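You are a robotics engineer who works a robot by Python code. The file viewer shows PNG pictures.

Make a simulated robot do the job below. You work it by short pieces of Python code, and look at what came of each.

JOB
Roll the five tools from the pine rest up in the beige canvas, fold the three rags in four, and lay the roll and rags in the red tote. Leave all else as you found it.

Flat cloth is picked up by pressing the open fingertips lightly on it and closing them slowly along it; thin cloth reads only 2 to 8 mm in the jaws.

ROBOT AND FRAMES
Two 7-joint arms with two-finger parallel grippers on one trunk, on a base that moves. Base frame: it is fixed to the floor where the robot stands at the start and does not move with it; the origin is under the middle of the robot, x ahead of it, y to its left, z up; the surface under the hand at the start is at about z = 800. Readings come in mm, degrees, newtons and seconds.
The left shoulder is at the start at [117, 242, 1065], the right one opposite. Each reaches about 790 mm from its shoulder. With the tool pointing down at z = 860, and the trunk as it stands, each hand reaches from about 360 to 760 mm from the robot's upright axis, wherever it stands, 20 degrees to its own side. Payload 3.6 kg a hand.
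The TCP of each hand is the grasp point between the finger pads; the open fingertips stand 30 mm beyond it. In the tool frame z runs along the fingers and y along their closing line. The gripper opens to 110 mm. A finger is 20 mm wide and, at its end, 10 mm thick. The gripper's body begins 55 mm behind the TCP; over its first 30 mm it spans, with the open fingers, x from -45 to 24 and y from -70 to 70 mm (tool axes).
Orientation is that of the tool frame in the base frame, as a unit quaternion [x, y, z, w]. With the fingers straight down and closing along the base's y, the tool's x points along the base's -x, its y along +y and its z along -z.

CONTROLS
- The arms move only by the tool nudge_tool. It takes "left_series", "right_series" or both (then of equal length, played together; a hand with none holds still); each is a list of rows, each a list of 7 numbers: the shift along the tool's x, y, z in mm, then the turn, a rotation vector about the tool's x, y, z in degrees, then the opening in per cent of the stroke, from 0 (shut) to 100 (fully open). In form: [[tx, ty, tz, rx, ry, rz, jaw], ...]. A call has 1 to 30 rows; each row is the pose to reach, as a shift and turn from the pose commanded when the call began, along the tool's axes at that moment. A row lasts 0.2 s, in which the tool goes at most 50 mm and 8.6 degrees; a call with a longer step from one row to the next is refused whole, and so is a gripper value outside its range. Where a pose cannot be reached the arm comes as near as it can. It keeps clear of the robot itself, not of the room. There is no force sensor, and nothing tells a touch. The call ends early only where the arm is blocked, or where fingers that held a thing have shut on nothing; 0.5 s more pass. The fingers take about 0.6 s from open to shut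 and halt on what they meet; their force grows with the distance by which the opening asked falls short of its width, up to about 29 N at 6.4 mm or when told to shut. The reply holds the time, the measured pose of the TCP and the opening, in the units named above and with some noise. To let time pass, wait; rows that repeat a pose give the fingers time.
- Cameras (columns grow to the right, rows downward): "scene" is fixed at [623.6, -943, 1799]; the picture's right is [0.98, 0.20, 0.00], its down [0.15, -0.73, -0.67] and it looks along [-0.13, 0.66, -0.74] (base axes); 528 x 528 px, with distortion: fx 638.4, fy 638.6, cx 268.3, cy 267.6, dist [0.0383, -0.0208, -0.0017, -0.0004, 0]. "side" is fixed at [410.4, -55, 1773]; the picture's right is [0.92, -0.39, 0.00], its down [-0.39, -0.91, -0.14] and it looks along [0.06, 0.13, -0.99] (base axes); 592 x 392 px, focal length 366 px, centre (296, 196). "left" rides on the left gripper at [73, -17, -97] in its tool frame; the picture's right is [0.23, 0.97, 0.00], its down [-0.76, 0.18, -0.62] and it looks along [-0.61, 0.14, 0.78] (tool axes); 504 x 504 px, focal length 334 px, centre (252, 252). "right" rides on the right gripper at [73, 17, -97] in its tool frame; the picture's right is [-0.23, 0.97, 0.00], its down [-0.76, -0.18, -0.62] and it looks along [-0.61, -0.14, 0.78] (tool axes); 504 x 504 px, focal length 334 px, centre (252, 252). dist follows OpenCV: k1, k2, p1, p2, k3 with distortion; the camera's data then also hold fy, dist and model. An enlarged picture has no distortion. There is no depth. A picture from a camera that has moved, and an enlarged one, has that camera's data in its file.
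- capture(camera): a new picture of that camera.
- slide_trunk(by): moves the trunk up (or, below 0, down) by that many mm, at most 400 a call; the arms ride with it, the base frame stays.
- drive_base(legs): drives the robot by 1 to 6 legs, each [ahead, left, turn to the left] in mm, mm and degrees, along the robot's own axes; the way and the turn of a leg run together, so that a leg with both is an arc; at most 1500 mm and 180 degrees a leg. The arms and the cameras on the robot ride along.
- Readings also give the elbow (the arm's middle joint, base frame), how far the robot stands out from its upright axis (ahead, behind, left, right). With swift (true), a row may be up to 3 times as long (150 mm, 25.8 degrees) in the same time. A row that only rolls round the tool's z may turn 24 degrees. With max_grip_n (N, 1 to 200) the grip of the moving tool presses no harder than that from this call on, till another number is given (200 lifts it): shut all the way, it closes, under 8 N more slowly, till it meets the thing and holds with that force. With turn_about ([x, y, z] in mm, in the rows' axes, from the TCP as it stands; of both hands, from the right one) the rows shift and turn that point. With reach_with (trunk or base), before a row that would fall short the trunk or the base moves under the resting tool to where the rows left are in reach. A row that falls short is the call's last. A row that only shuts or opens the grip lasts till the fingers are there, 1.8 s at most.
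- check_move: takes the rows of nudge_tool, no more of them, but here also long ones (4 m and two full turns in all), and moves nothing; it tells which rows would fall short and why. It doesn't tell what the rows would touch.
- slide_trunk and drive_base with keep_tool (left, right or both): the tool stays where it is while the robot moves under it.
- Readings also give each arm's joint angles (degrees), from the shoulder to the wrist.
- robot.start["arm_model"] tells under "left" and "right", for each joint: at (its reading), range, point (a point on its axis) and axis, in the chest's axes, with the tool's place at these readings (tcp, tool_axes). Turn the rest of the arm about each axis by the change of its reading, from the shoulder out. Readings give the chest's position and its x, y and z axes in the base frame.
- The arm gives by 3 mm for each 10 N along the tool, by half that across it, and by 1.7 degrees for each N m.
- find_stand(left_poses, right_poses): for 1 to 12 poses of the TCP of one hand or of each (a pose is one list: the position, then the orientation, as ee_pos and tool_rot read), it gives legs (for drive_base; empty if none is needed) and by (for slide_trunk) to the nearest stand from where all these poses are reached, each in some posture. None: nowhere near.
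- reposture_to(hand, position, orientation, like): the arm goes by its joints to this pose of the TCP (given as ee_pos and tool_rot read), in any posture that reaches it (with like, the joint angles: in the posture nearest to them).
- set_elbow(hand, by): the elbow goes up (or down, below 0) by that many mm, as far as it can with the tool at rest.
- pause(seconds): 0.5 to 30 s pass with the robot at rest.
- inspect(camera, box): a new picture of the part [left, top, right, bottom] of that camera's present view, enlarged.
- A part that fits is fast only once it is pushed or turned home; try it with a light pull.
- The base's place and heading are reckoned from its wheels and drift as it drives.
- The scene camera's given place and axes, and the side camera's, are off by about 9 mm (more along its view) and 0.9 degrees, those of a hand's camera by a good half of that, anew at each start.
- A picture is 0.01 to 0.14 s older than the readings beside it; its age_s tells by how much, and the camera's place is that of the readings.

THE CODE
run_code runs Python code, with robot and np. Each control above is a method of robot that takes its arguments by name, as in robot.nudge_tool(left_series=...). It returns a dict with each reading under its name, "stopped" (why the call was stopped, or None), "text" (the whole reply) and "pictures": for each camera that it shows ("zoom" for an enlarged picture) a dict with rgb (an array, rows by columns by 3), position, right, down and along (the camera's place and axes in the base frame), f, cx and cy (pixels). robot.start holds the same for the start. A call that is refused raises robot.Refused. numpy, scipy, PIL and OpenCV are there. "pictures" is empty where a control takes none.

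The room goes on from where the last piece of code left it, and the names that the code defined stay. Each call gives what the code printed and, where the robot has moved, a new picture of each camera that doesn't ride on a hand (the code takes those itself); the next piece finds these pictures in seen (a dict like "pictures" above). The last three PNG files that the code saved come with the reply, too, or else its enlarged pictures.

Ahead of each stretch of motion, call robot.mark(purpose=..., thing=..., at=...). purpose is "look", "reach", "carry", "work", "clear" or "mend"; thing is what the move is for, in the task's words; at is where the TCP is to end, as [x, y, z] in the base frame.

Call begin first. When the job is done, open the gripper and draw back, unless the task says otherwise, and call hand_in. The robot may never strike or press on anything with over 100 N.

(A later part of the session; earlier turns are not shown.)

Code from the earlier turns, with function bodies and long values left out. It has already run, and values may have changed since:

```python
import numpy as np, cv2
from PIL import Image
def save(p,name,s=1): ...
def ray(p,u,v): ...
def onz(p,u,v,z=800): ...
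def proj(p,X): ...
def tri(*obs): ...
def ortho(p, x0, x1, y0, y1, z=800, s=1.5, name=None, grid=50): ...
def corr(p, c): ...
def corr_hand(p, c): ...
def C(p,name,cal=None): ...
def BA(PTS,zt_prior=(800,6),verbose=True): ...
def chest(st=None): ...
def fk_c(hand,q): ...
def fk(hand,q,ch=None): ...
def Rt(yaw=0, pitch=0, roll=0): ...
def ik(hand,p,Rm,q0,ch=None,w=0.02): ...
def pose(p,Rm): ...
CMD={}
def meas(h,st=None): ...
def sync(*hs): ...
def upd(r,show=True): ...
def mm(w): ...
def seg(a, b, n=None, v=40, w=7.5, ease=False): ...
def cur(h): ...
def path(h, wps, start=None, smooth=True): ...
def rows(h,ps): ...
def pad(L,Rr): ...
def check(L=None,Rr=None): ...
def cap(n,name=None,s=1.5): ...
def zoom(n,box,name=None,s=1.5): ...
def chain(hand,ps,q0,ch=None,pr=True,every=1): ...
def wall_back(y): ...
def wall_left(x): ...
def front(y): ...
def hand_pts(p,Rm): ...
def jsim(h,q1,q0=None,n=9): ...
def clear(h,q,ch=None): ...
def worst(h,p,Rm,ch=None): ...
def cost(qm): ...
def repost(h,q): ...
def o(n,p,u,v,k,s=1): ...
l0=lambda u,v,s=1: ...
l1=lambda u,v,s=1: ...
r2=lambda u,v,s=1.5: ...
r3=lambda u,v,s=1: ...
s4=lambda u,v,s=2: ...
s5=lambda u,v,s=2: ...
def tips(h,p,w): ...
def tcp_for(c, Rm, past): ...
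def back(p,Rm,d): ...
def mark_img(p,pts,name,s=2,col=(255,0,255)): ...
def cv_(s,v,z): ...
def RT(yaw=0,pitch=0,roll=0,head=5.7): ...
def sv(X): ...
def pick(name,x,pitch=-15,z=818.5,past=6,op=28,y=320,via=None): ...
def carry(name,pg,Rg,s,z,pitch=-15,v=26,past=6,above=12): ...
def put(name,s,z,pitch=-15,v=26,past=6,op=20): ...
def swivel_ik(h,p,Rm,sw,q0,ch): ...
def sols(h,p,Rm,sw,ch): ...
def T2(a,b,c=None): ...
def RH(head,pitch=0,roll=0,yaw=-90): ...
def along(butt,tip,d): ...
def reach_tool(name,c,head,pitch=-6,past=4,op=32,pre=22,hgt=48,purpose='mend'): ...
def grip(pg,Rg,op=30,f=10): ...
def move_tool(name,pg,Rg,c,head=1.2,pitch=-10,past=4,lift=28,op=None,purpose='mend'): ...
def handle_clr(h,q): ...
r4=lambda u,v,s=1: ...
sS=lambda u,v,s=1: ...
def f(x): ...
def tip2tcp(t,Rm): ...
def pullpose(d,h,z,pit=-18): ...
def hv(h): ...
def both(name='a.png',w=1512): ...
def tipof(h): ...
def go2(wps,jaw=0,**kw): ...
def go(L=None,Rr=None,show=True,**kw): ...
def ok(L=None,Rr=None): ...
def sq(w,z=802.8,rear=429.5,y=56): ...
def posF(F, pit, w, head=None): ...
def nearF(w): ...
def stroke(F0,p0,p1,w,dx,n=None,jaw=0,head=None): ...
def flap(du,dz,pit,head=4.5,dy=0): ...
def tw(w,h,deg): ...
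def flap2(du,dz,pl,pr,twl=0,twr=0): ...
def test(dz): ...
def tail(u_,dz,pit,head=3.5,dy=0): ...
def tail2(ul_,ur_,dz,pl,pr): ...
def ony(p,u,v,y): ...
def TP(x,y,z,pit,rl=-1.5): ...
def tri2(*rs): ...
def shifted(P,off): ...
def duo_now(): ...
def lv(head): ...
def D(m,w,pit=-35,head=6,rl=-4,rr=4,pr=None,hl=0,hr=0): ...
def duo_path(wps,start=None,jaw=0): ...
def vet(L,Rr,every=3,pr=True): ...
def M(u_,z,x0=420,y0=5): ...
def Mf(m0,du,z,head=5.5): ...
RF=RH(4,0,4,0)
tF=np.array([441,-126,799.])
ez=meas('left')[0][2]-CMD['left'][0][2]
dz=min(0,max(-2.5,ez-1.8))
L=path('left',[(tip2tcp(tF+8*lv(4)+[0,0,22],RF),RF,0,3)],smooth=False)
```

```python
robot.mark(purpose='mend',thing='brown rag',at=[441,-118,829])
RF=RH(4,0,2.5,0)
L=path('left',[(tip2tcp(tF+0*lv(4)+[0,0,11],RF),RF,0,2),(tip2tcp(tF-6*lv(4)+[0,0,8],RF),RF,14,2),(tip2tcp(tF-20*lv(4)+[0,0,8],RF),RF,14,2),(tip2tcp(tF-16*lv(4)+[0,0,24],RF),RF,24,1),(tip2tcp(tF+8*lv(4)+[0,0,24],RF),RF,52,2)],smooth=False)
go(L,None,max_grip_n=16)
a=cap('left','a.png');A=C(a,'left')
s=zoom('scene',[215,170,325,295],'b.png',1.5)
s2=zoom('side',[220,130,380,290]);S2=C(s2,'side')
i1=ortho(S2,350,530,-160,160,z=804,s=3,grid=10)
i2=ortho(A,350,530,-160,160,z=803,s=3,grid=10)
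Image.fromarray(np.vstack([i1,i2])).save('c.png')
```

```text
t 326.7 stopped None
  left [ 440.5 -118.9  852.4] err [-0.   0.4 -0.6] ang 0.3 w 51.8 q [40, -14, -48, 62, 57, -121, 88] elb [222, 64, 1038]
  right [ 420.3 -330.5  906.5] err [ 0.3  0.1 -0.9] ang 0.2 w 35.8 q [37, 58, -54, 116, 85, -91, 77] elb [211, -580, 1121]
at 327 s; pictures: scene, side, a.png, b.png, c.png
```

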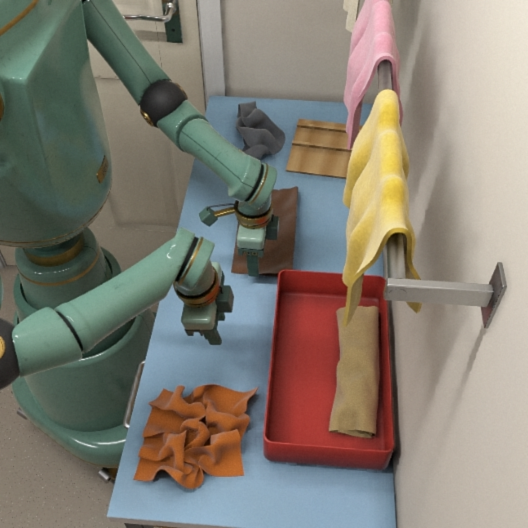

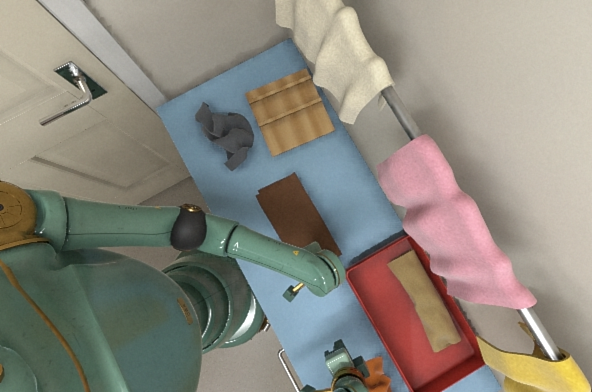

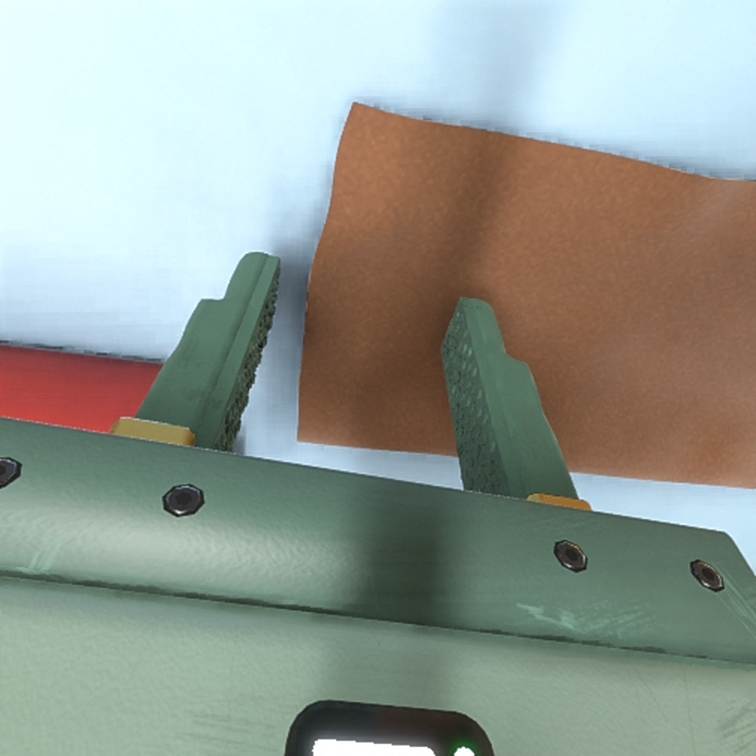

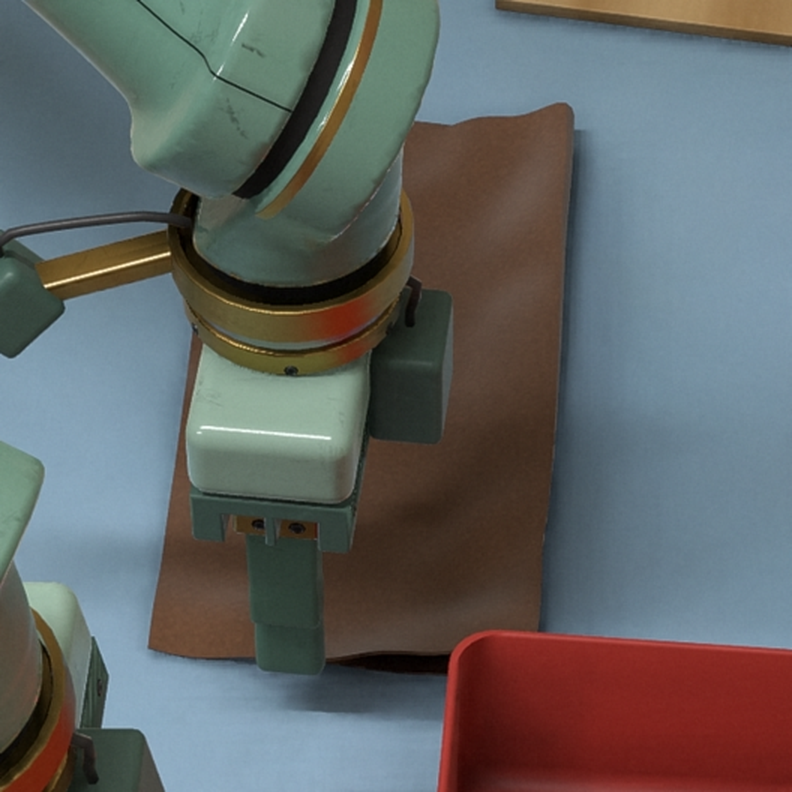

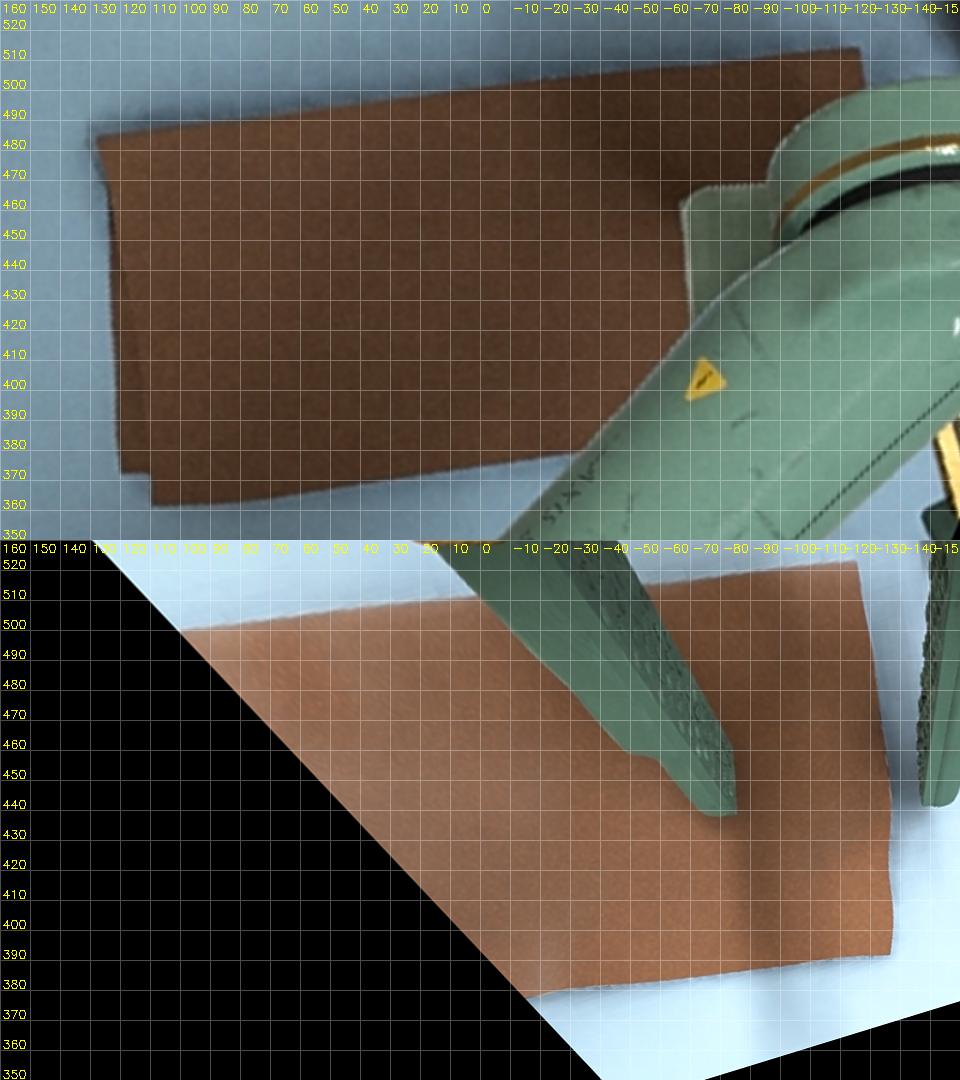

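```python
tF=np.array([443,-118,798.3])
L=path('left',[(tip2tcp(tF+[0,0,8],RF),RF,52,2),(tip2tcp(tF,RF),RF,52,2),(tip2tcp(tF+17*lv(4),RF),RF,18,8)],smooth=False)
go(L,None,max_grip_n=16)
a=cap('left','a.png')
z=zoom('left',[170,60,370,260],'c.png',1.4)
s=zoom('scene',[215,215,305,295],'b.png',1.5)
```

```text
t 329.4 stopped None
  left [ 443.  -105.   829.9] err [ 1.1 -2.7  1.6] ang 0.4 w 17.9 q [41, -12, -50, 60, 57, -115, 85] elb [224, 76, 1036]
  right [ 420.1 -331.   906.3] err [ 0.1 -0.4 -1.1] ang 0.2 w 35.8 q [37, 58, -54, 116, 85, -91, 77] elb [211, -580, 1121]
at 329 s; pictures: scene, side, a.png, c.png, b.png
```

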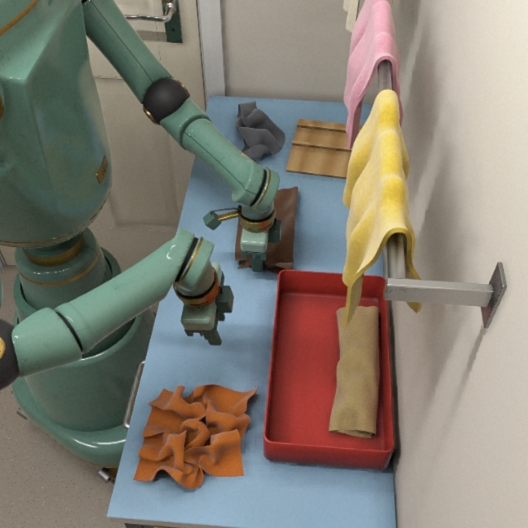

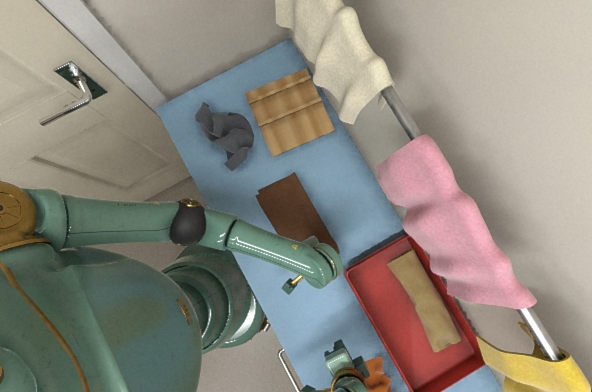

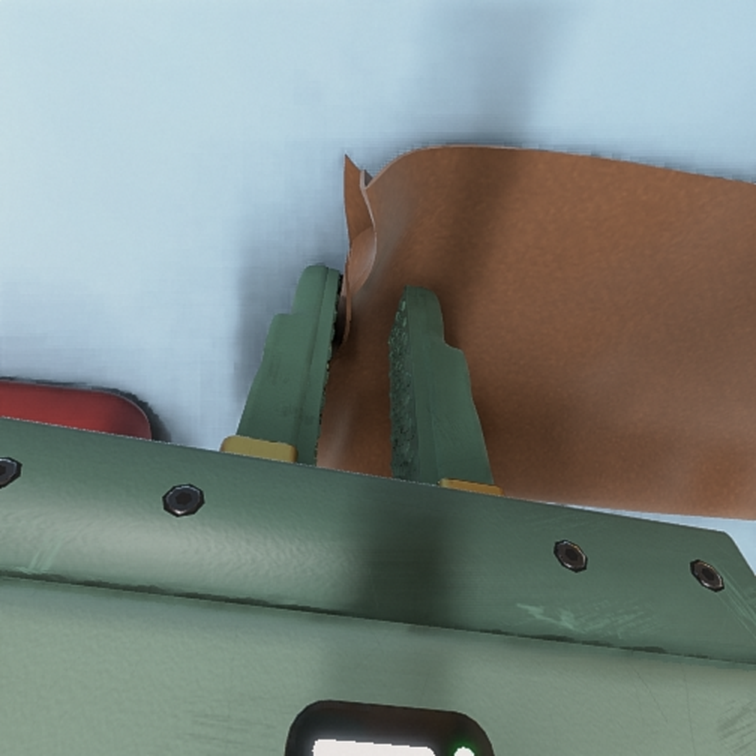

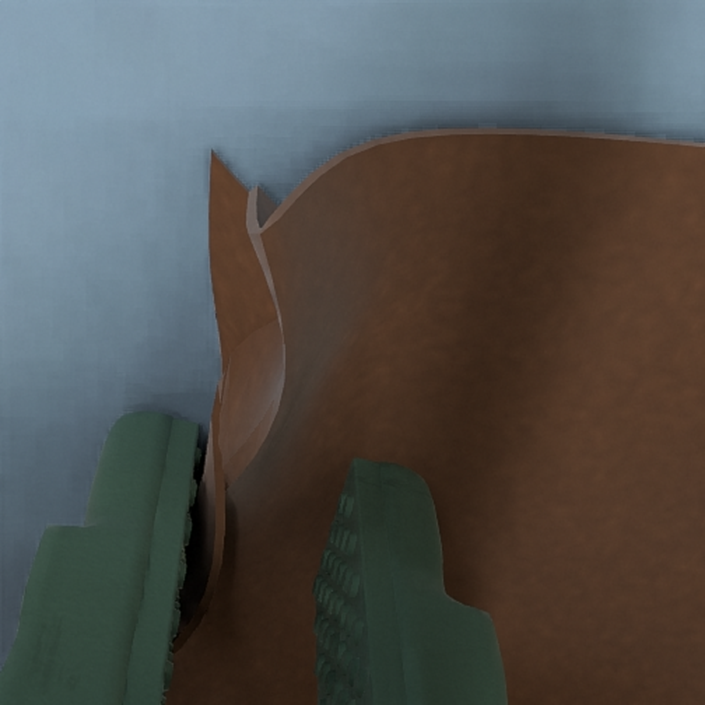

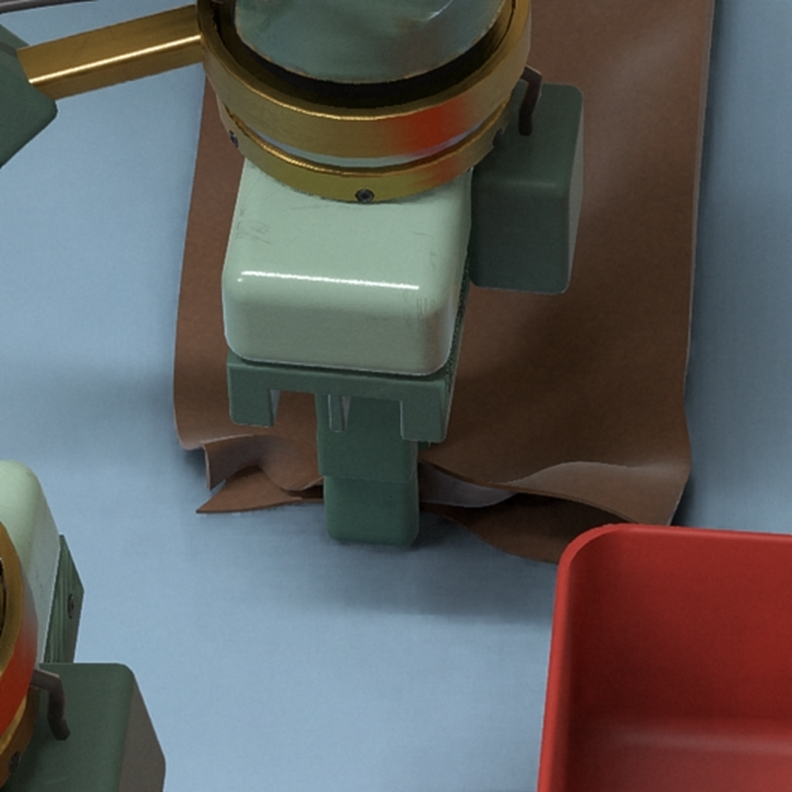

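```python
L=path('left',[(tip2tcp(tF+24*lv(4)+[0,0,.5],RF),RF,0,5),(None,None,0,2)],smooth=False)
go(L,None,max_grip_n=16)
a0=cap('left')
robot.mark(purpose='work',thing='brown rag',at=[425,110,838])
L=path('left',[(tip2tcp(tF+24*lv(4)+[0,0,26],RF),RF,0,3)],smooth=False)
go(L,None,max_grip_n=12)
a=cap('left')
Image.fromarray(np.hstack([a0['rgb'],a['rgb']]).astype(np.uint8)).resize((1512,756),Image.LANCZOS).save('a.png')
s=zoom('scene',[215,215,305,295],'b.png',1.5)
```

```text
t 331.3 stopped None
  left [441.9 -95.8 830.5] err [ 0.5 -0.4  1.7] ang 0.4 w 2.6 q [40, -10, -50, 62, 57, -116, 85] elb [221, 83, 1032]
  right [ 420.  -330.6  906.5] err [ 0.   0.  -0.9] ang 0.1 w 35.8 q [37, 58, -54, 116, 85, -91, 77] elb [211, -580, 1121]
t 332.3 stopped None
  left [441.9 -95.3 853.8] err [ 0.5  0.1 -0.5] ang 0.3 w 2.9 q [40, -10, -47, 67, 60, -124, 89] elb [220, 83, 1031]
  right [ 420.3 -330.7  906.5] err [ 0.3 -0.1 -0.9] ang 0.2 w 35.8 q [37, 58, -54, 116, 85, -91, 77] elb [211, -580, 1121]
at 332 s; pictures: scene, side, a.png, b.png
```

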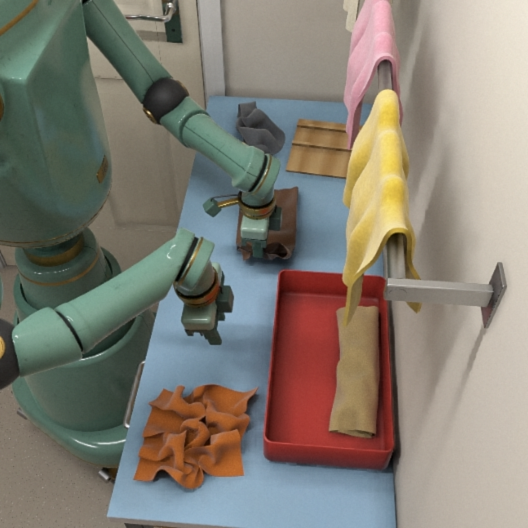

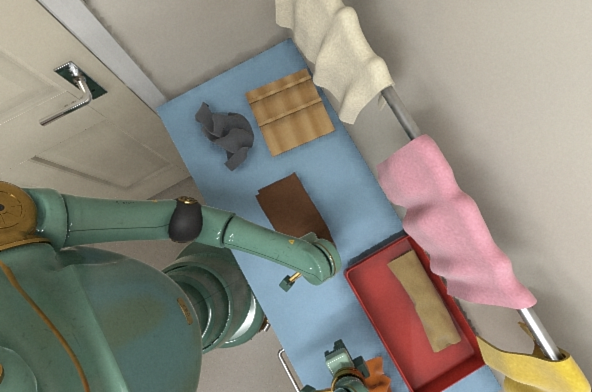

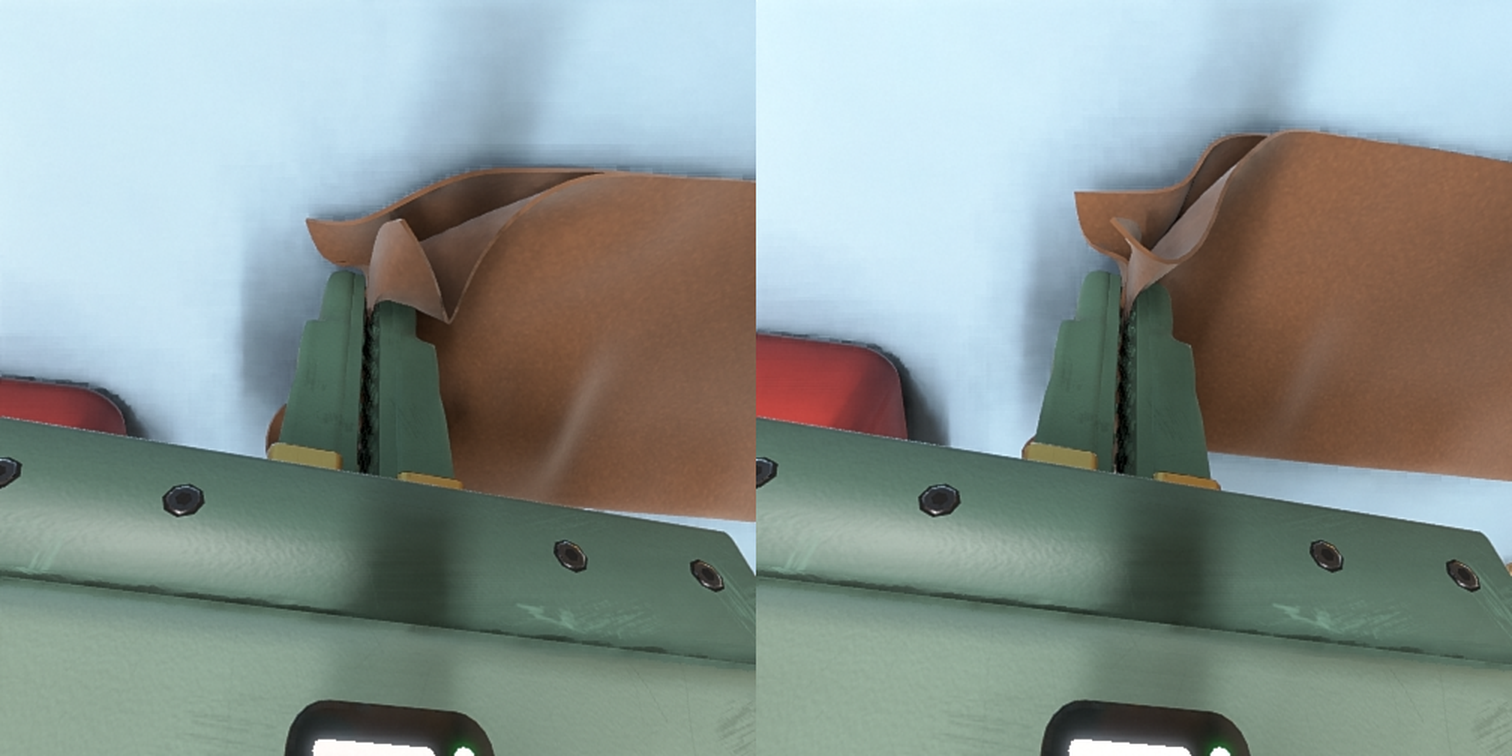

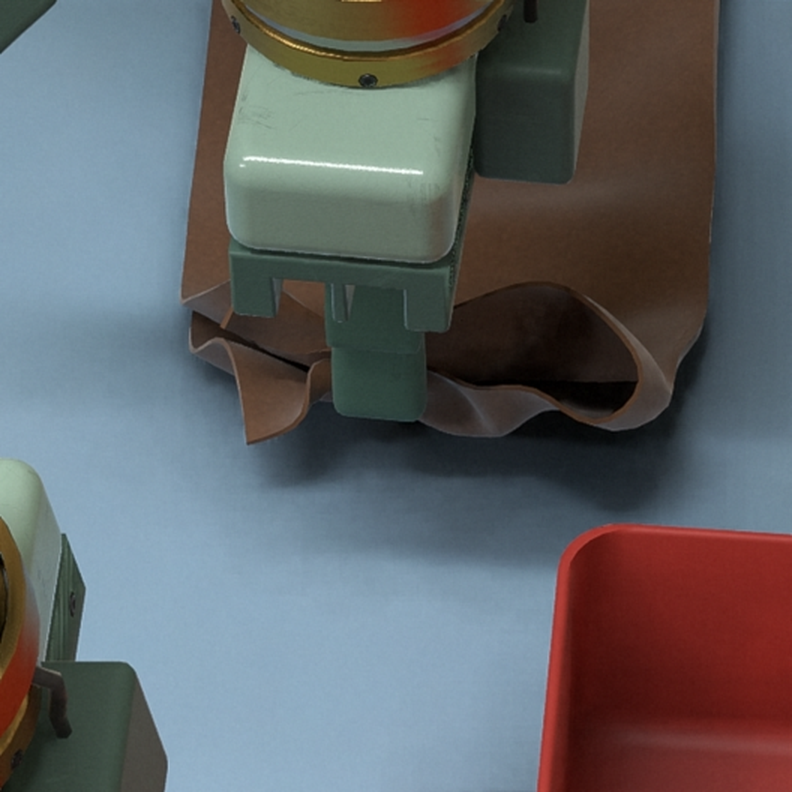

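```python
def LP(x,y,z,rl,hd=4.5):
    Rm=RH(hd,0,rl,0); return tip2tcp([x,y,z],Rm),Rm
L=path('left',[(*LP(439,-66,866,-3),0,3),(*LP(434,-15,888,-12),0,3),(*LP(428,40,874,-24),0,3),(*LP(423,76,842,-33),0,3)])
vet(L,None,every=2)
go(L,None,max_grip_n=12)
a=cap('left','a.png')
s=zoom('scene',[205,150,325,270],'b.png',1.5)
s2=zoom('side',[220,130,380,290]);S2=C(s2,'side')
i1=ortho(S2,330,530,-60,180,z=808,s=4,grid=10,name='c.png')
```

```text
[441, -85, 868] e0.0 [38, -9, -45, 72, 63, -128, 90] elb [216, 92, 1026] wr [441, -87, 1058]
[439, -63, 895] e0.0 [36, -6, -40, 82, 70, -136, 94] elb [209, 110, 1017] wr [438, -53, 1084]
[435, -27, 910] e0.0 [34, 0, -34, 90, 78, -139, 93] elb [196, 141, 1007] wr [433, 2, 1098]
[431, 12, 912] e0.0 [30, 5, -28, 96, 83, -136, 86] elb [177, 172, 997] wr [427, 64, 1095]
[427, 51, 900] e0.0 [25, 9, -19, 97, 86, -129, 74] elb [153, 195, 988] wr [421, 128, 1074]
[423, 79, 879] e0.0 [22, 11, -13, 94, 87, -123, 62] elb [135, 204, 983] wr [416, 174, 1043]
[422, 92, 867] e0.0 [20, 11, -9, 91, 88, -121, 56] elb [128, 208, 981] wr [414, 195, 1027]
handle 148 max|q6| 139 max q4 97
check: every row is in reach
t 335.3 stopped None
  left [422.2  92.2 867. ] err [ 0.5 -0.1 -0.2] ang 0.4 w 2.9 q [21, 12, -11, 91, 88, -120, 57] elb [128, 214, 983]
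  right [ 420.2 -330.7  906.4] err [ 0.2 -0.1 -1. ] ang 0.2 w 35.8 q [37, 58, -54, 116, 85, -91, 77] elb [211, -580, 1121]
at 335 s; pictures: scene, side, a.png, b.png, c.png
```

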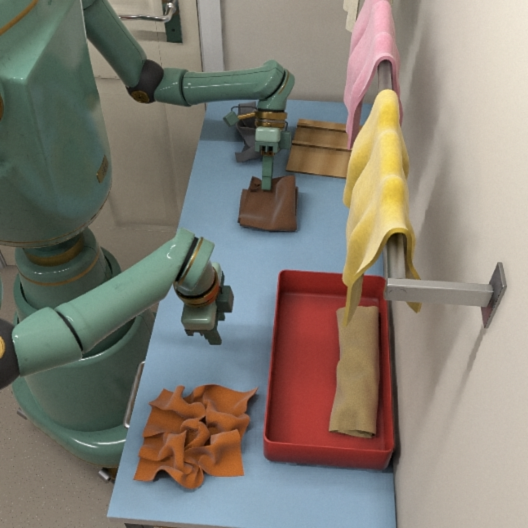

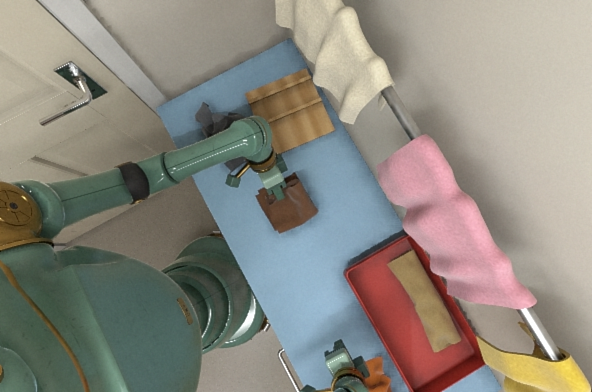

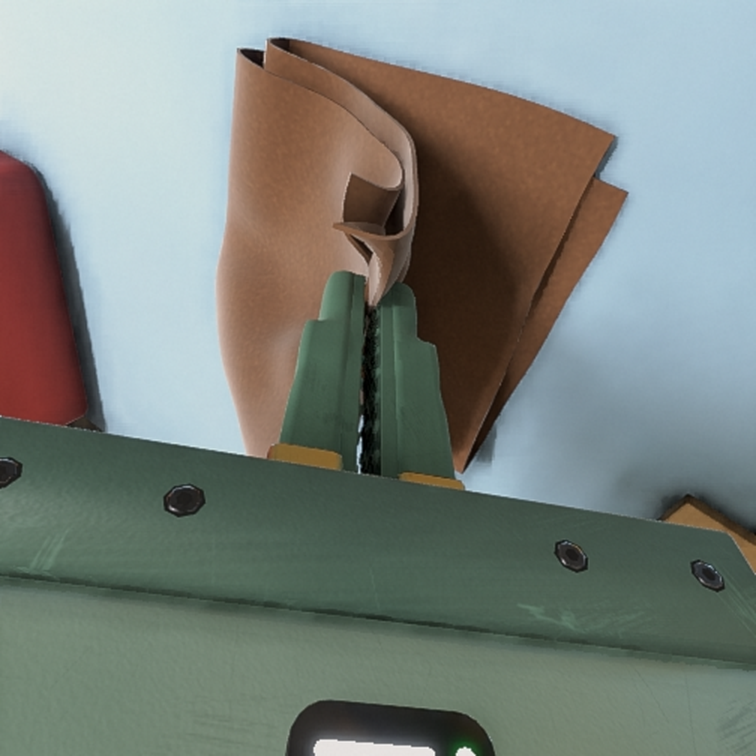

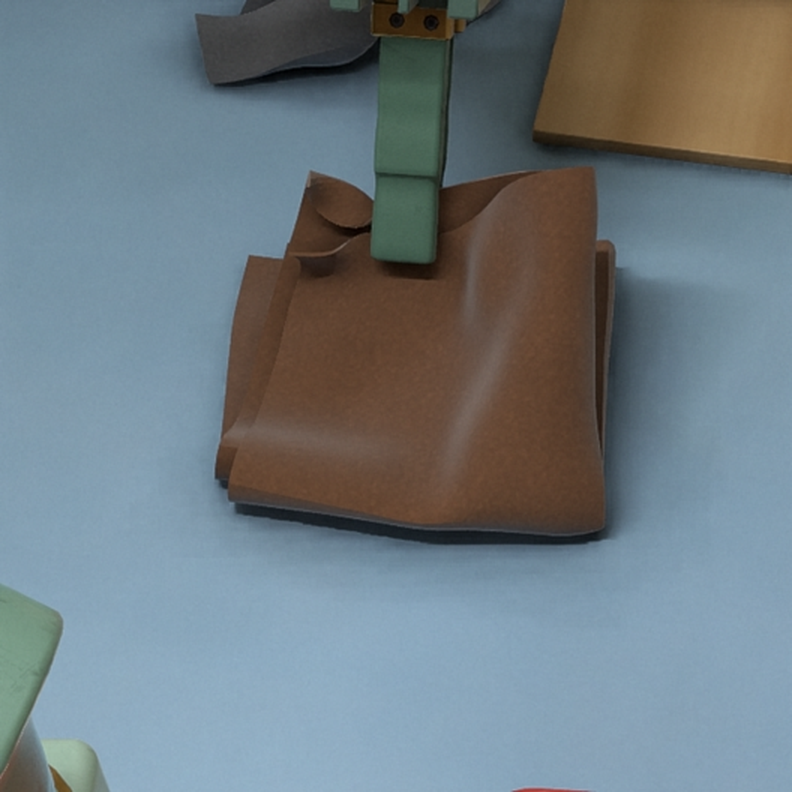

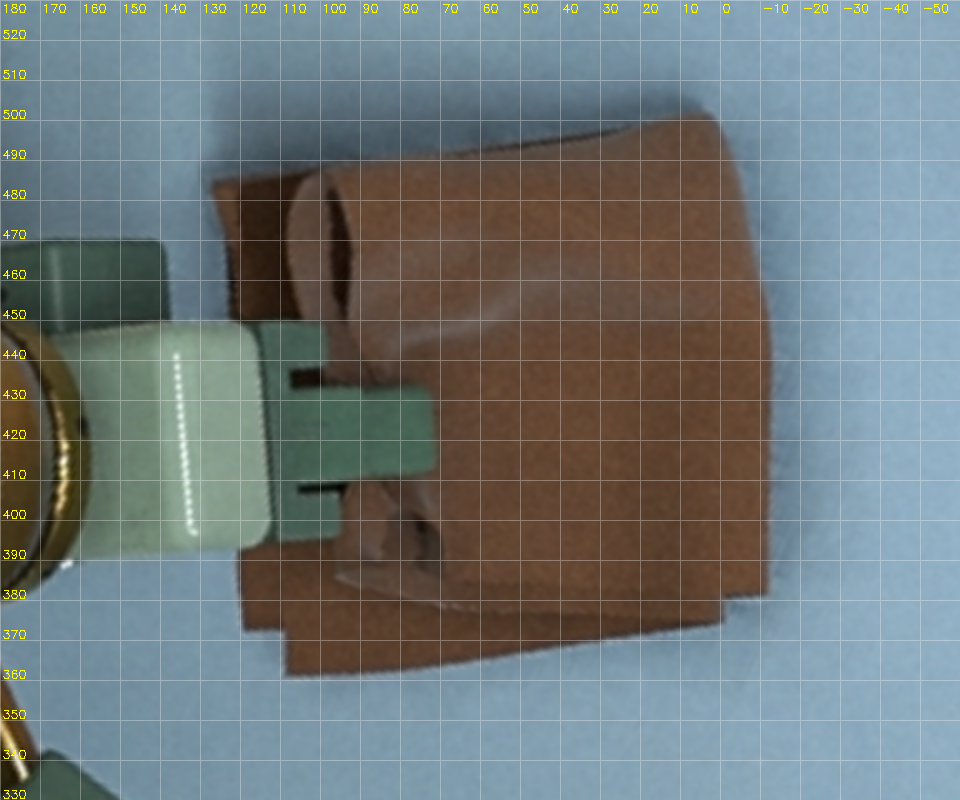

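```python
L=path('left',[(*LP(420,89,820,-36),0,2)])
go(L,None,max_grip_n=12,show=False)
robot.mark(purpose='clear',thing='brown rag',at=[405,170,900])
L=path('left',[(*LP(420,91,821,-36),14,2),(*LP(417,122,822,-33),14,4),(*LP(414,140,842,-28),16,2),(*LP(410,150,890,-22),20,2)],smooth=False)
go(L,None,max_grip_n=12)
a=cap('left','a.png')
s=zoom('scene',[205,150,325,270],'b.png',1.5)
s2=zoom('side',[220,130,380,290]);S2=C(s2,'side')
i1=ortho(S2,330,530,-60,180,z=808,s=4,grid=10,name='c.png')
```

```text
t 338.6 stopped None
  left [409.3 161.5 918. ] err [0.2 0.3 0.2] ang 0.2 w 19.8 q [24, 25, -13, 101, 100, -133, 72] elb [131, 276, 1007]
  right [ 420.4 -330.5  906.6] err [ 0.4  0.1 -0.8] ang 0.2 w 35.8 q [37, 58, -54, 116, 85, -91, 77] elb [211, -580, 1121]
at 339 s; pictures: scene, side, a.png, b.png, c.png
```

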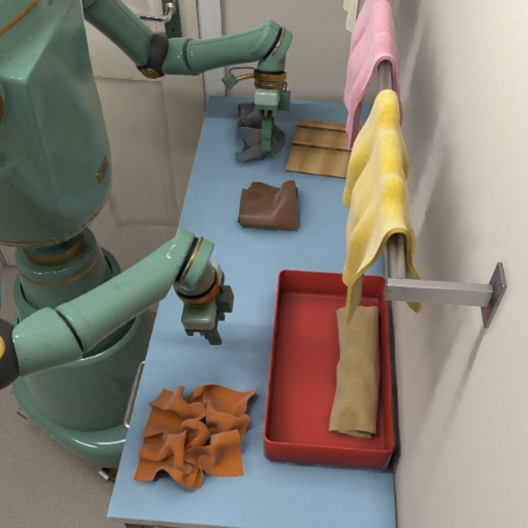

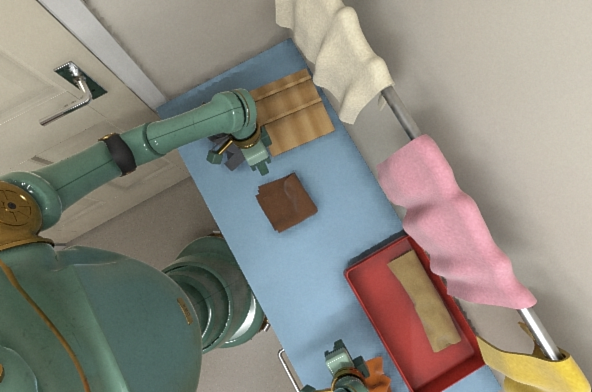

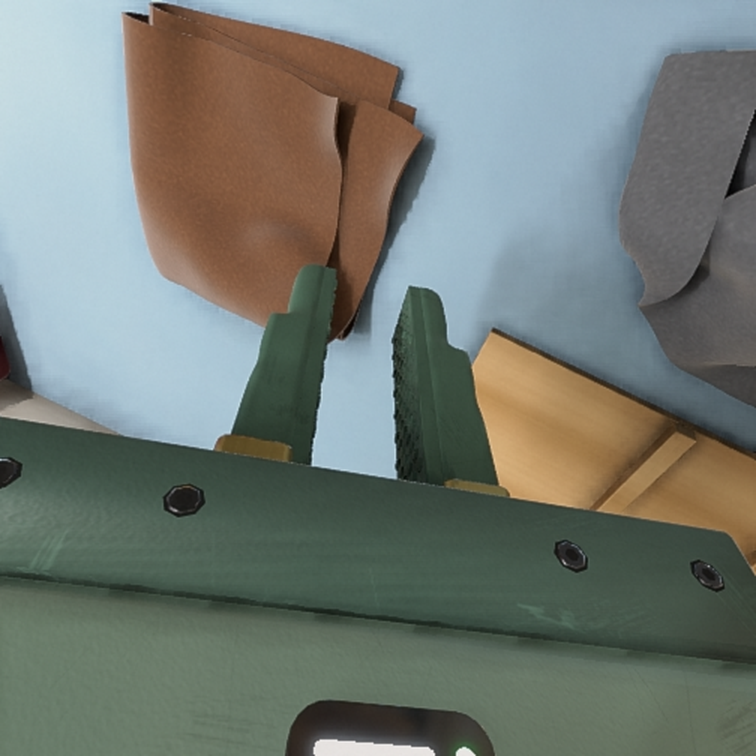

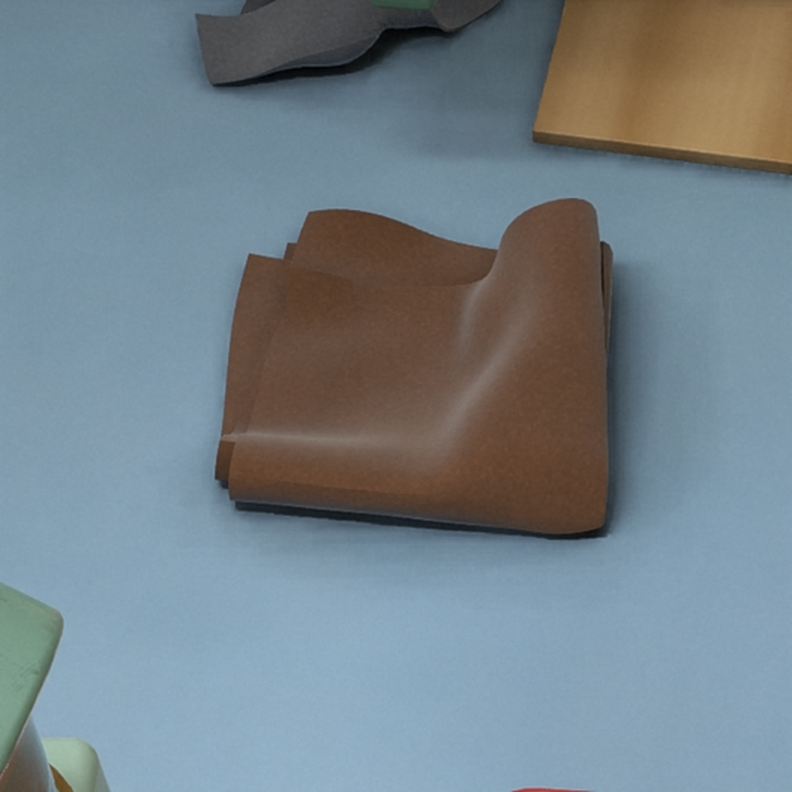

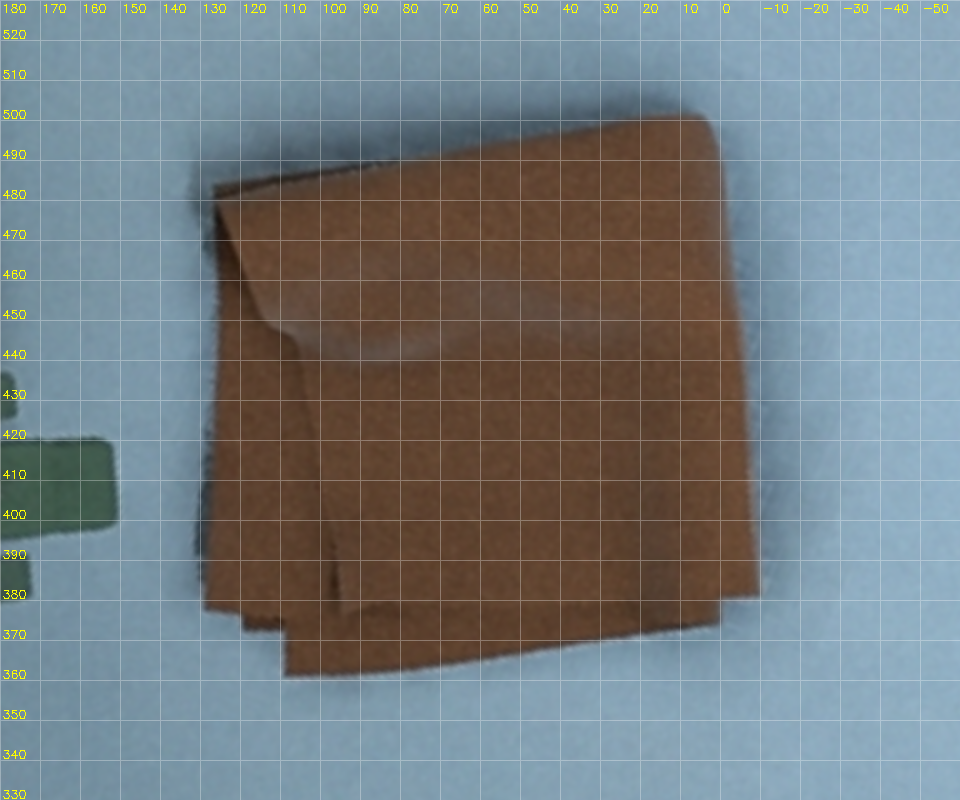

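```python
def RP_(x,y,z,rl,pit=0,hd=4):
    Rm=RH(hd,pit,rl,0); return tip2tcp([x,y,z],Rm),Rm
robot.mark(purpose='reach',thing='brown rag',at=[444,14,832])
Rr=path('right',[(*RP_(432,-130,895,6,-3),50,6),(*RP_(444,15,862,3),56,5)])
L=path('left',[((400,215,935),RH(4.5,-6,-15,0),24,5)])
vet(L,Rr,every=4)
go(L,Rr,max_grip_n=10)
b=cap('right','a.png');B=C(b,'right')
_=ortho(B,350,530,-60,160,z=812,s=4,grid=10,name='b.png')
a=cap('left','c.png')
```

```text
[407, 172, 921] e0.0 [23, 26, -13, 102, 100, -133, 72] elb [127, 282, 1008] wr [398, 238, 1099]
[400, 215, 935] e0.0 [20, 30, -9, 108, 97, -133, 71] elb [109, 302, 1014] wr [376, 262, 1118]
handle 49 max|q6| 133 max q4 108
[422, -298, 910] e0.0 [40, 53, -56, 116, 85, -97, 83] elb [230, -559, 1107] wr [400, -325, 1097]
[429, -166, 922] e0.0 [51, 30, -65, 106, 90, -112, 103] elb [301, -451, 1083] wr [418, -188, 1110]
[439, -45, 905] e0.0 [56, 7, -70, 82, 87, -112, 105] elb [325, -326, 1081] wr [436, -59, 1095]
[444, 13, 892] e0.0 [58, -6, -71, 64, 84, -108, 99] elb [320, -257, 1093] wr [445, 4, 1082]
right max|q6| 114 max q4 116
check: every row is in reach
t 341.3 stopped None
  left [401.3 214.9 935.1] err [ 1.3 -0.1  0.1] ang 0.5 w 23.0 q [21, 30, -9, 107, 97, -133, 71] elb [110, 303, 1015]
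  right [443.8  13.2 891.8] err [-0.3 -0.2 -0.2] ang 0.3 w 57.0 q [59, -5, -72, 64, 84, -108, 100] elb [321, -258, 1094]
at 341 s; pictures: scene, side, a.png, b.png, c.png
```

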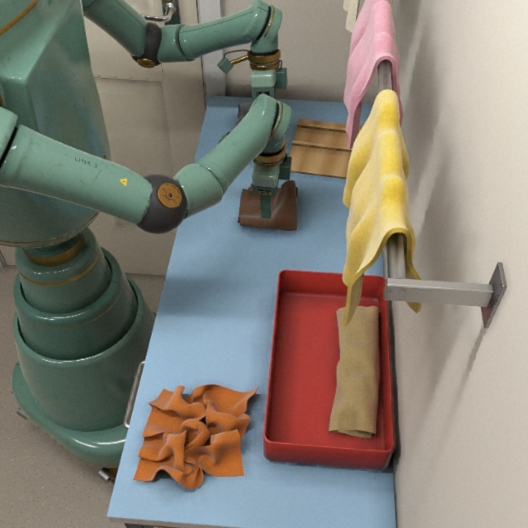

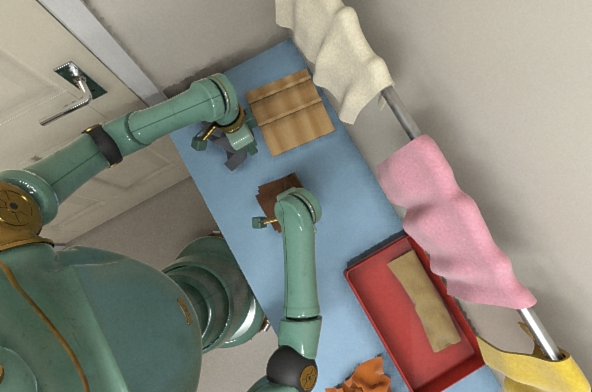

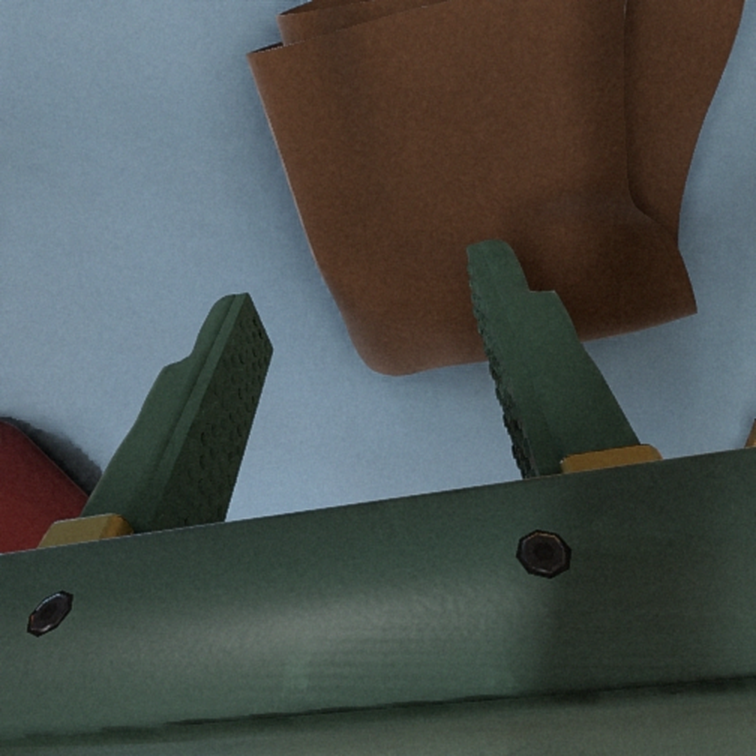

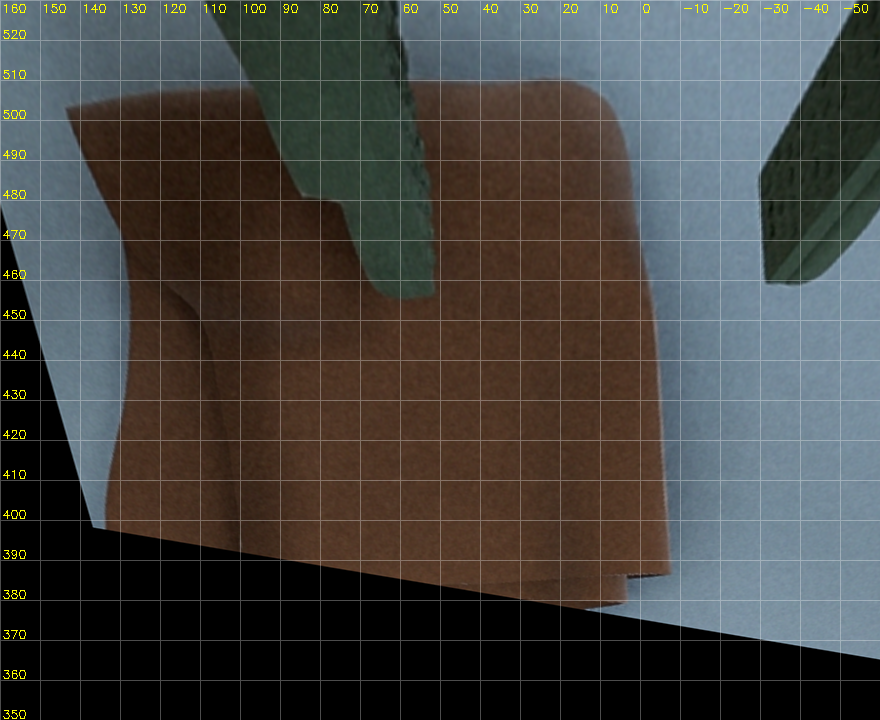

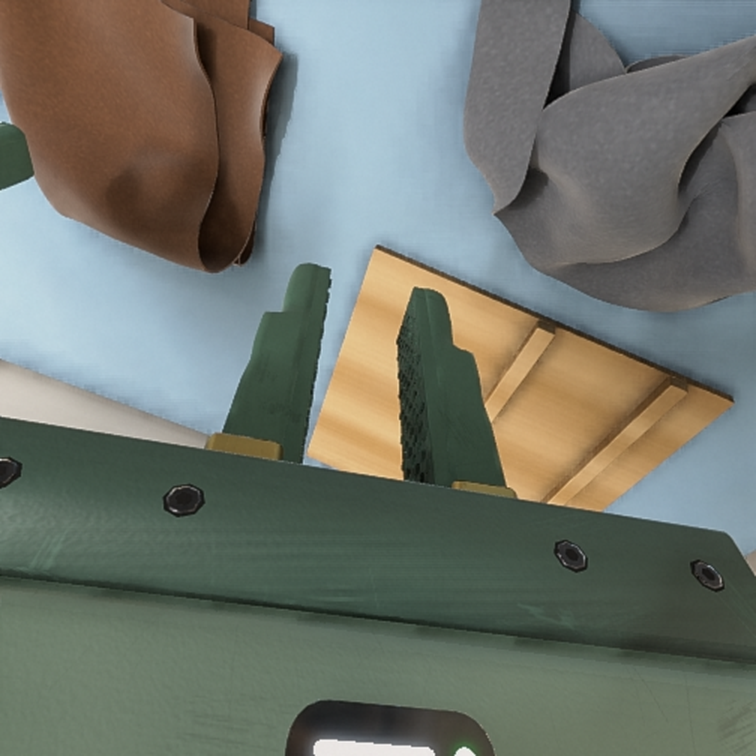

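```python
Rr=path('right',[(*RP_(439,16,820,5),54,3),(*RP_(439,16,804,5),54,2),(*RP_(438,33,804,6),16,7),(*RP_(438,36,806,6),0,4),(None,None,0,1)],smooth=False)
go(None,Rr,max_grip_n=9)
b=cap('right','a.png')
a=cap('left','c.png')
s=zoom('scene',[205,150,325,270],'b.png',1.5)
```

```text
t 347.4 stopped None
  left [401.  215.  935.1] err [1.  0.  0.1] ang 0.3 w 23.0 q [21, 30, -9, 107, 97, -133, 71] elb [110, 303, 1015]
  right [438.4  32.5 838.2] err [ 0.2 -0.4  2.4] ang 0.3 w 5.8 q [54, -10, -72, 53, 76, -94, 88] elb [301, -235, 1080]
at 347 s; pictures: scene, side, a.png, c.png, b.png
```

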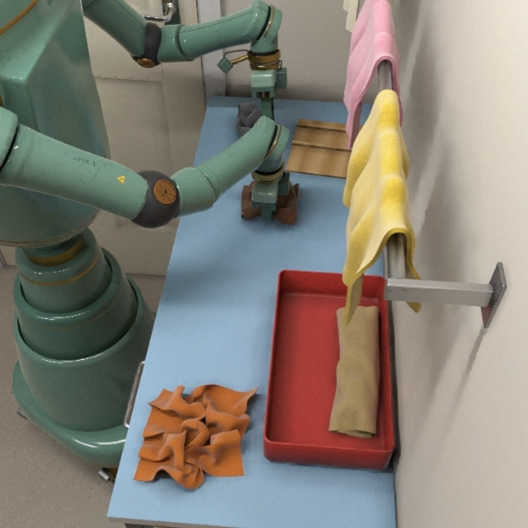

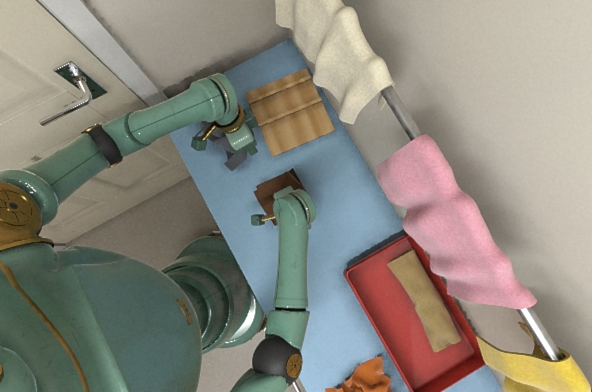

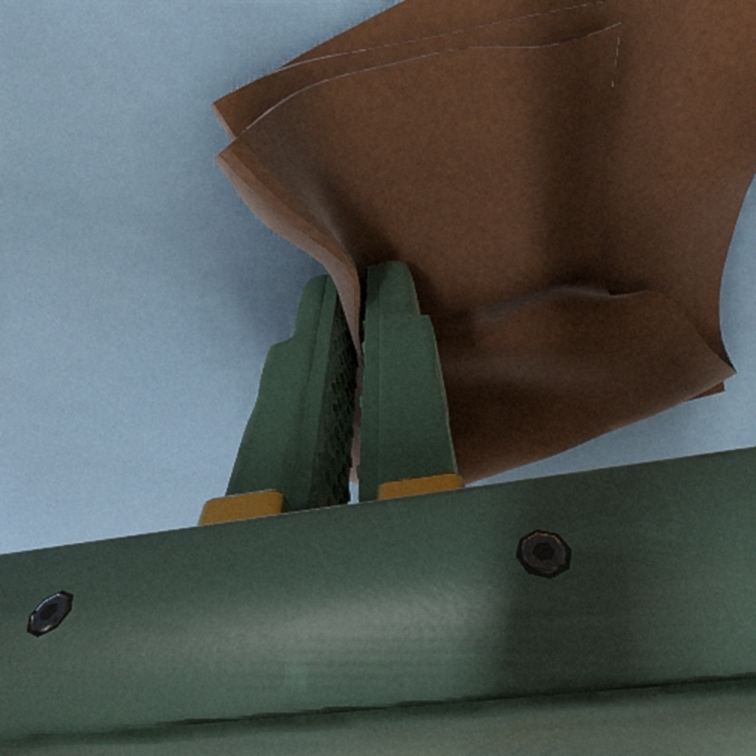

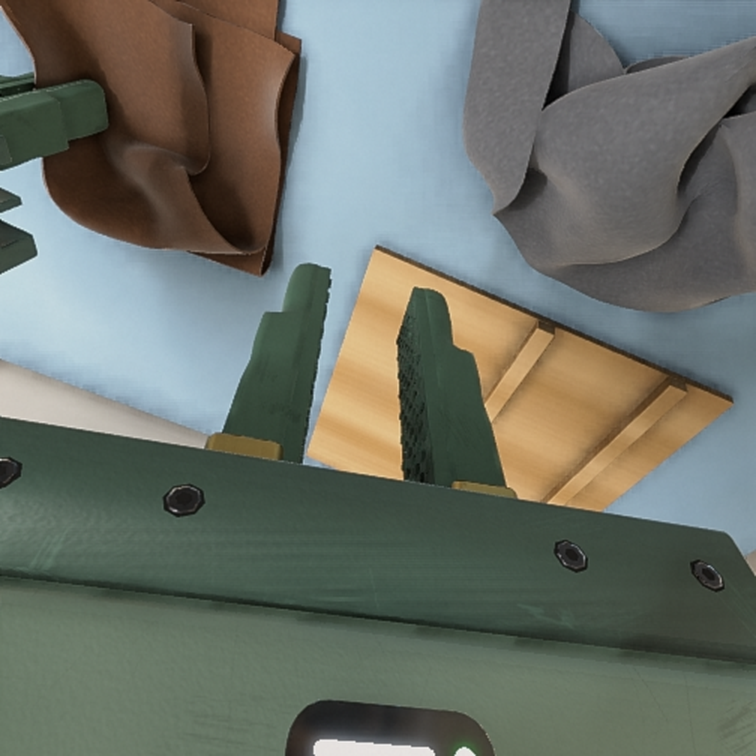

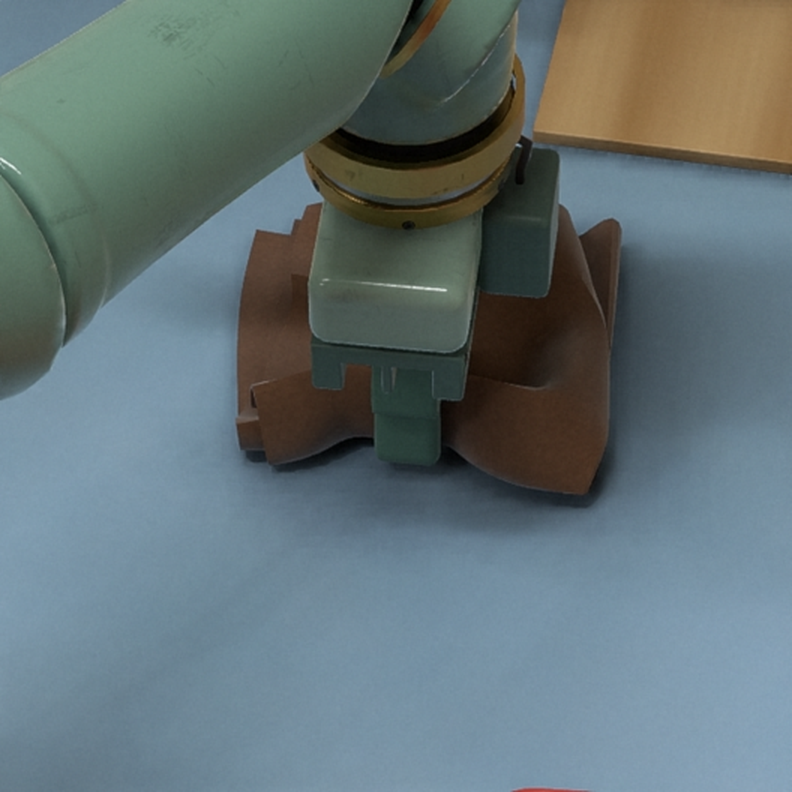

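```python
robot.mark(purpose='carry',thing='brown rag',at=[570,-285,850])
Rr=path('right',[(*RP_(438,42,850,6),0,2),(*RP_(440,30,930,5),0,3),(*RP_(465,-70,985,4),0,4)])
vet(None,Rr,pr=False)
go(None,Rr,max_grip_n=9)
b=cap('right','a.png')
s=zoom('scene',[215,150,335,280],'b.png',1.5)
a=cap('left','c.png')
```

```text
right max|q6| 125 max q4 88
check: every row is in reach
t 349.7 stopped None
  left [401.2 215.3 934.8] err [ 1.2  0.3 -0.2] ang 0.3 w 23.0 q [21, 30, -9, 107, 97, -133, 71] elb [110, 303, 1015]
  right [ 466.3  -72.7 1015.1] err [ 1.2 -0.6  0.2] ang 0.4 w 3.5 q [69, 12, -66, 88, 110, -127, 114] elb [360, -348, 1142]
at 351 s; pictures: scene, side, a.png, b.png, c.png
```

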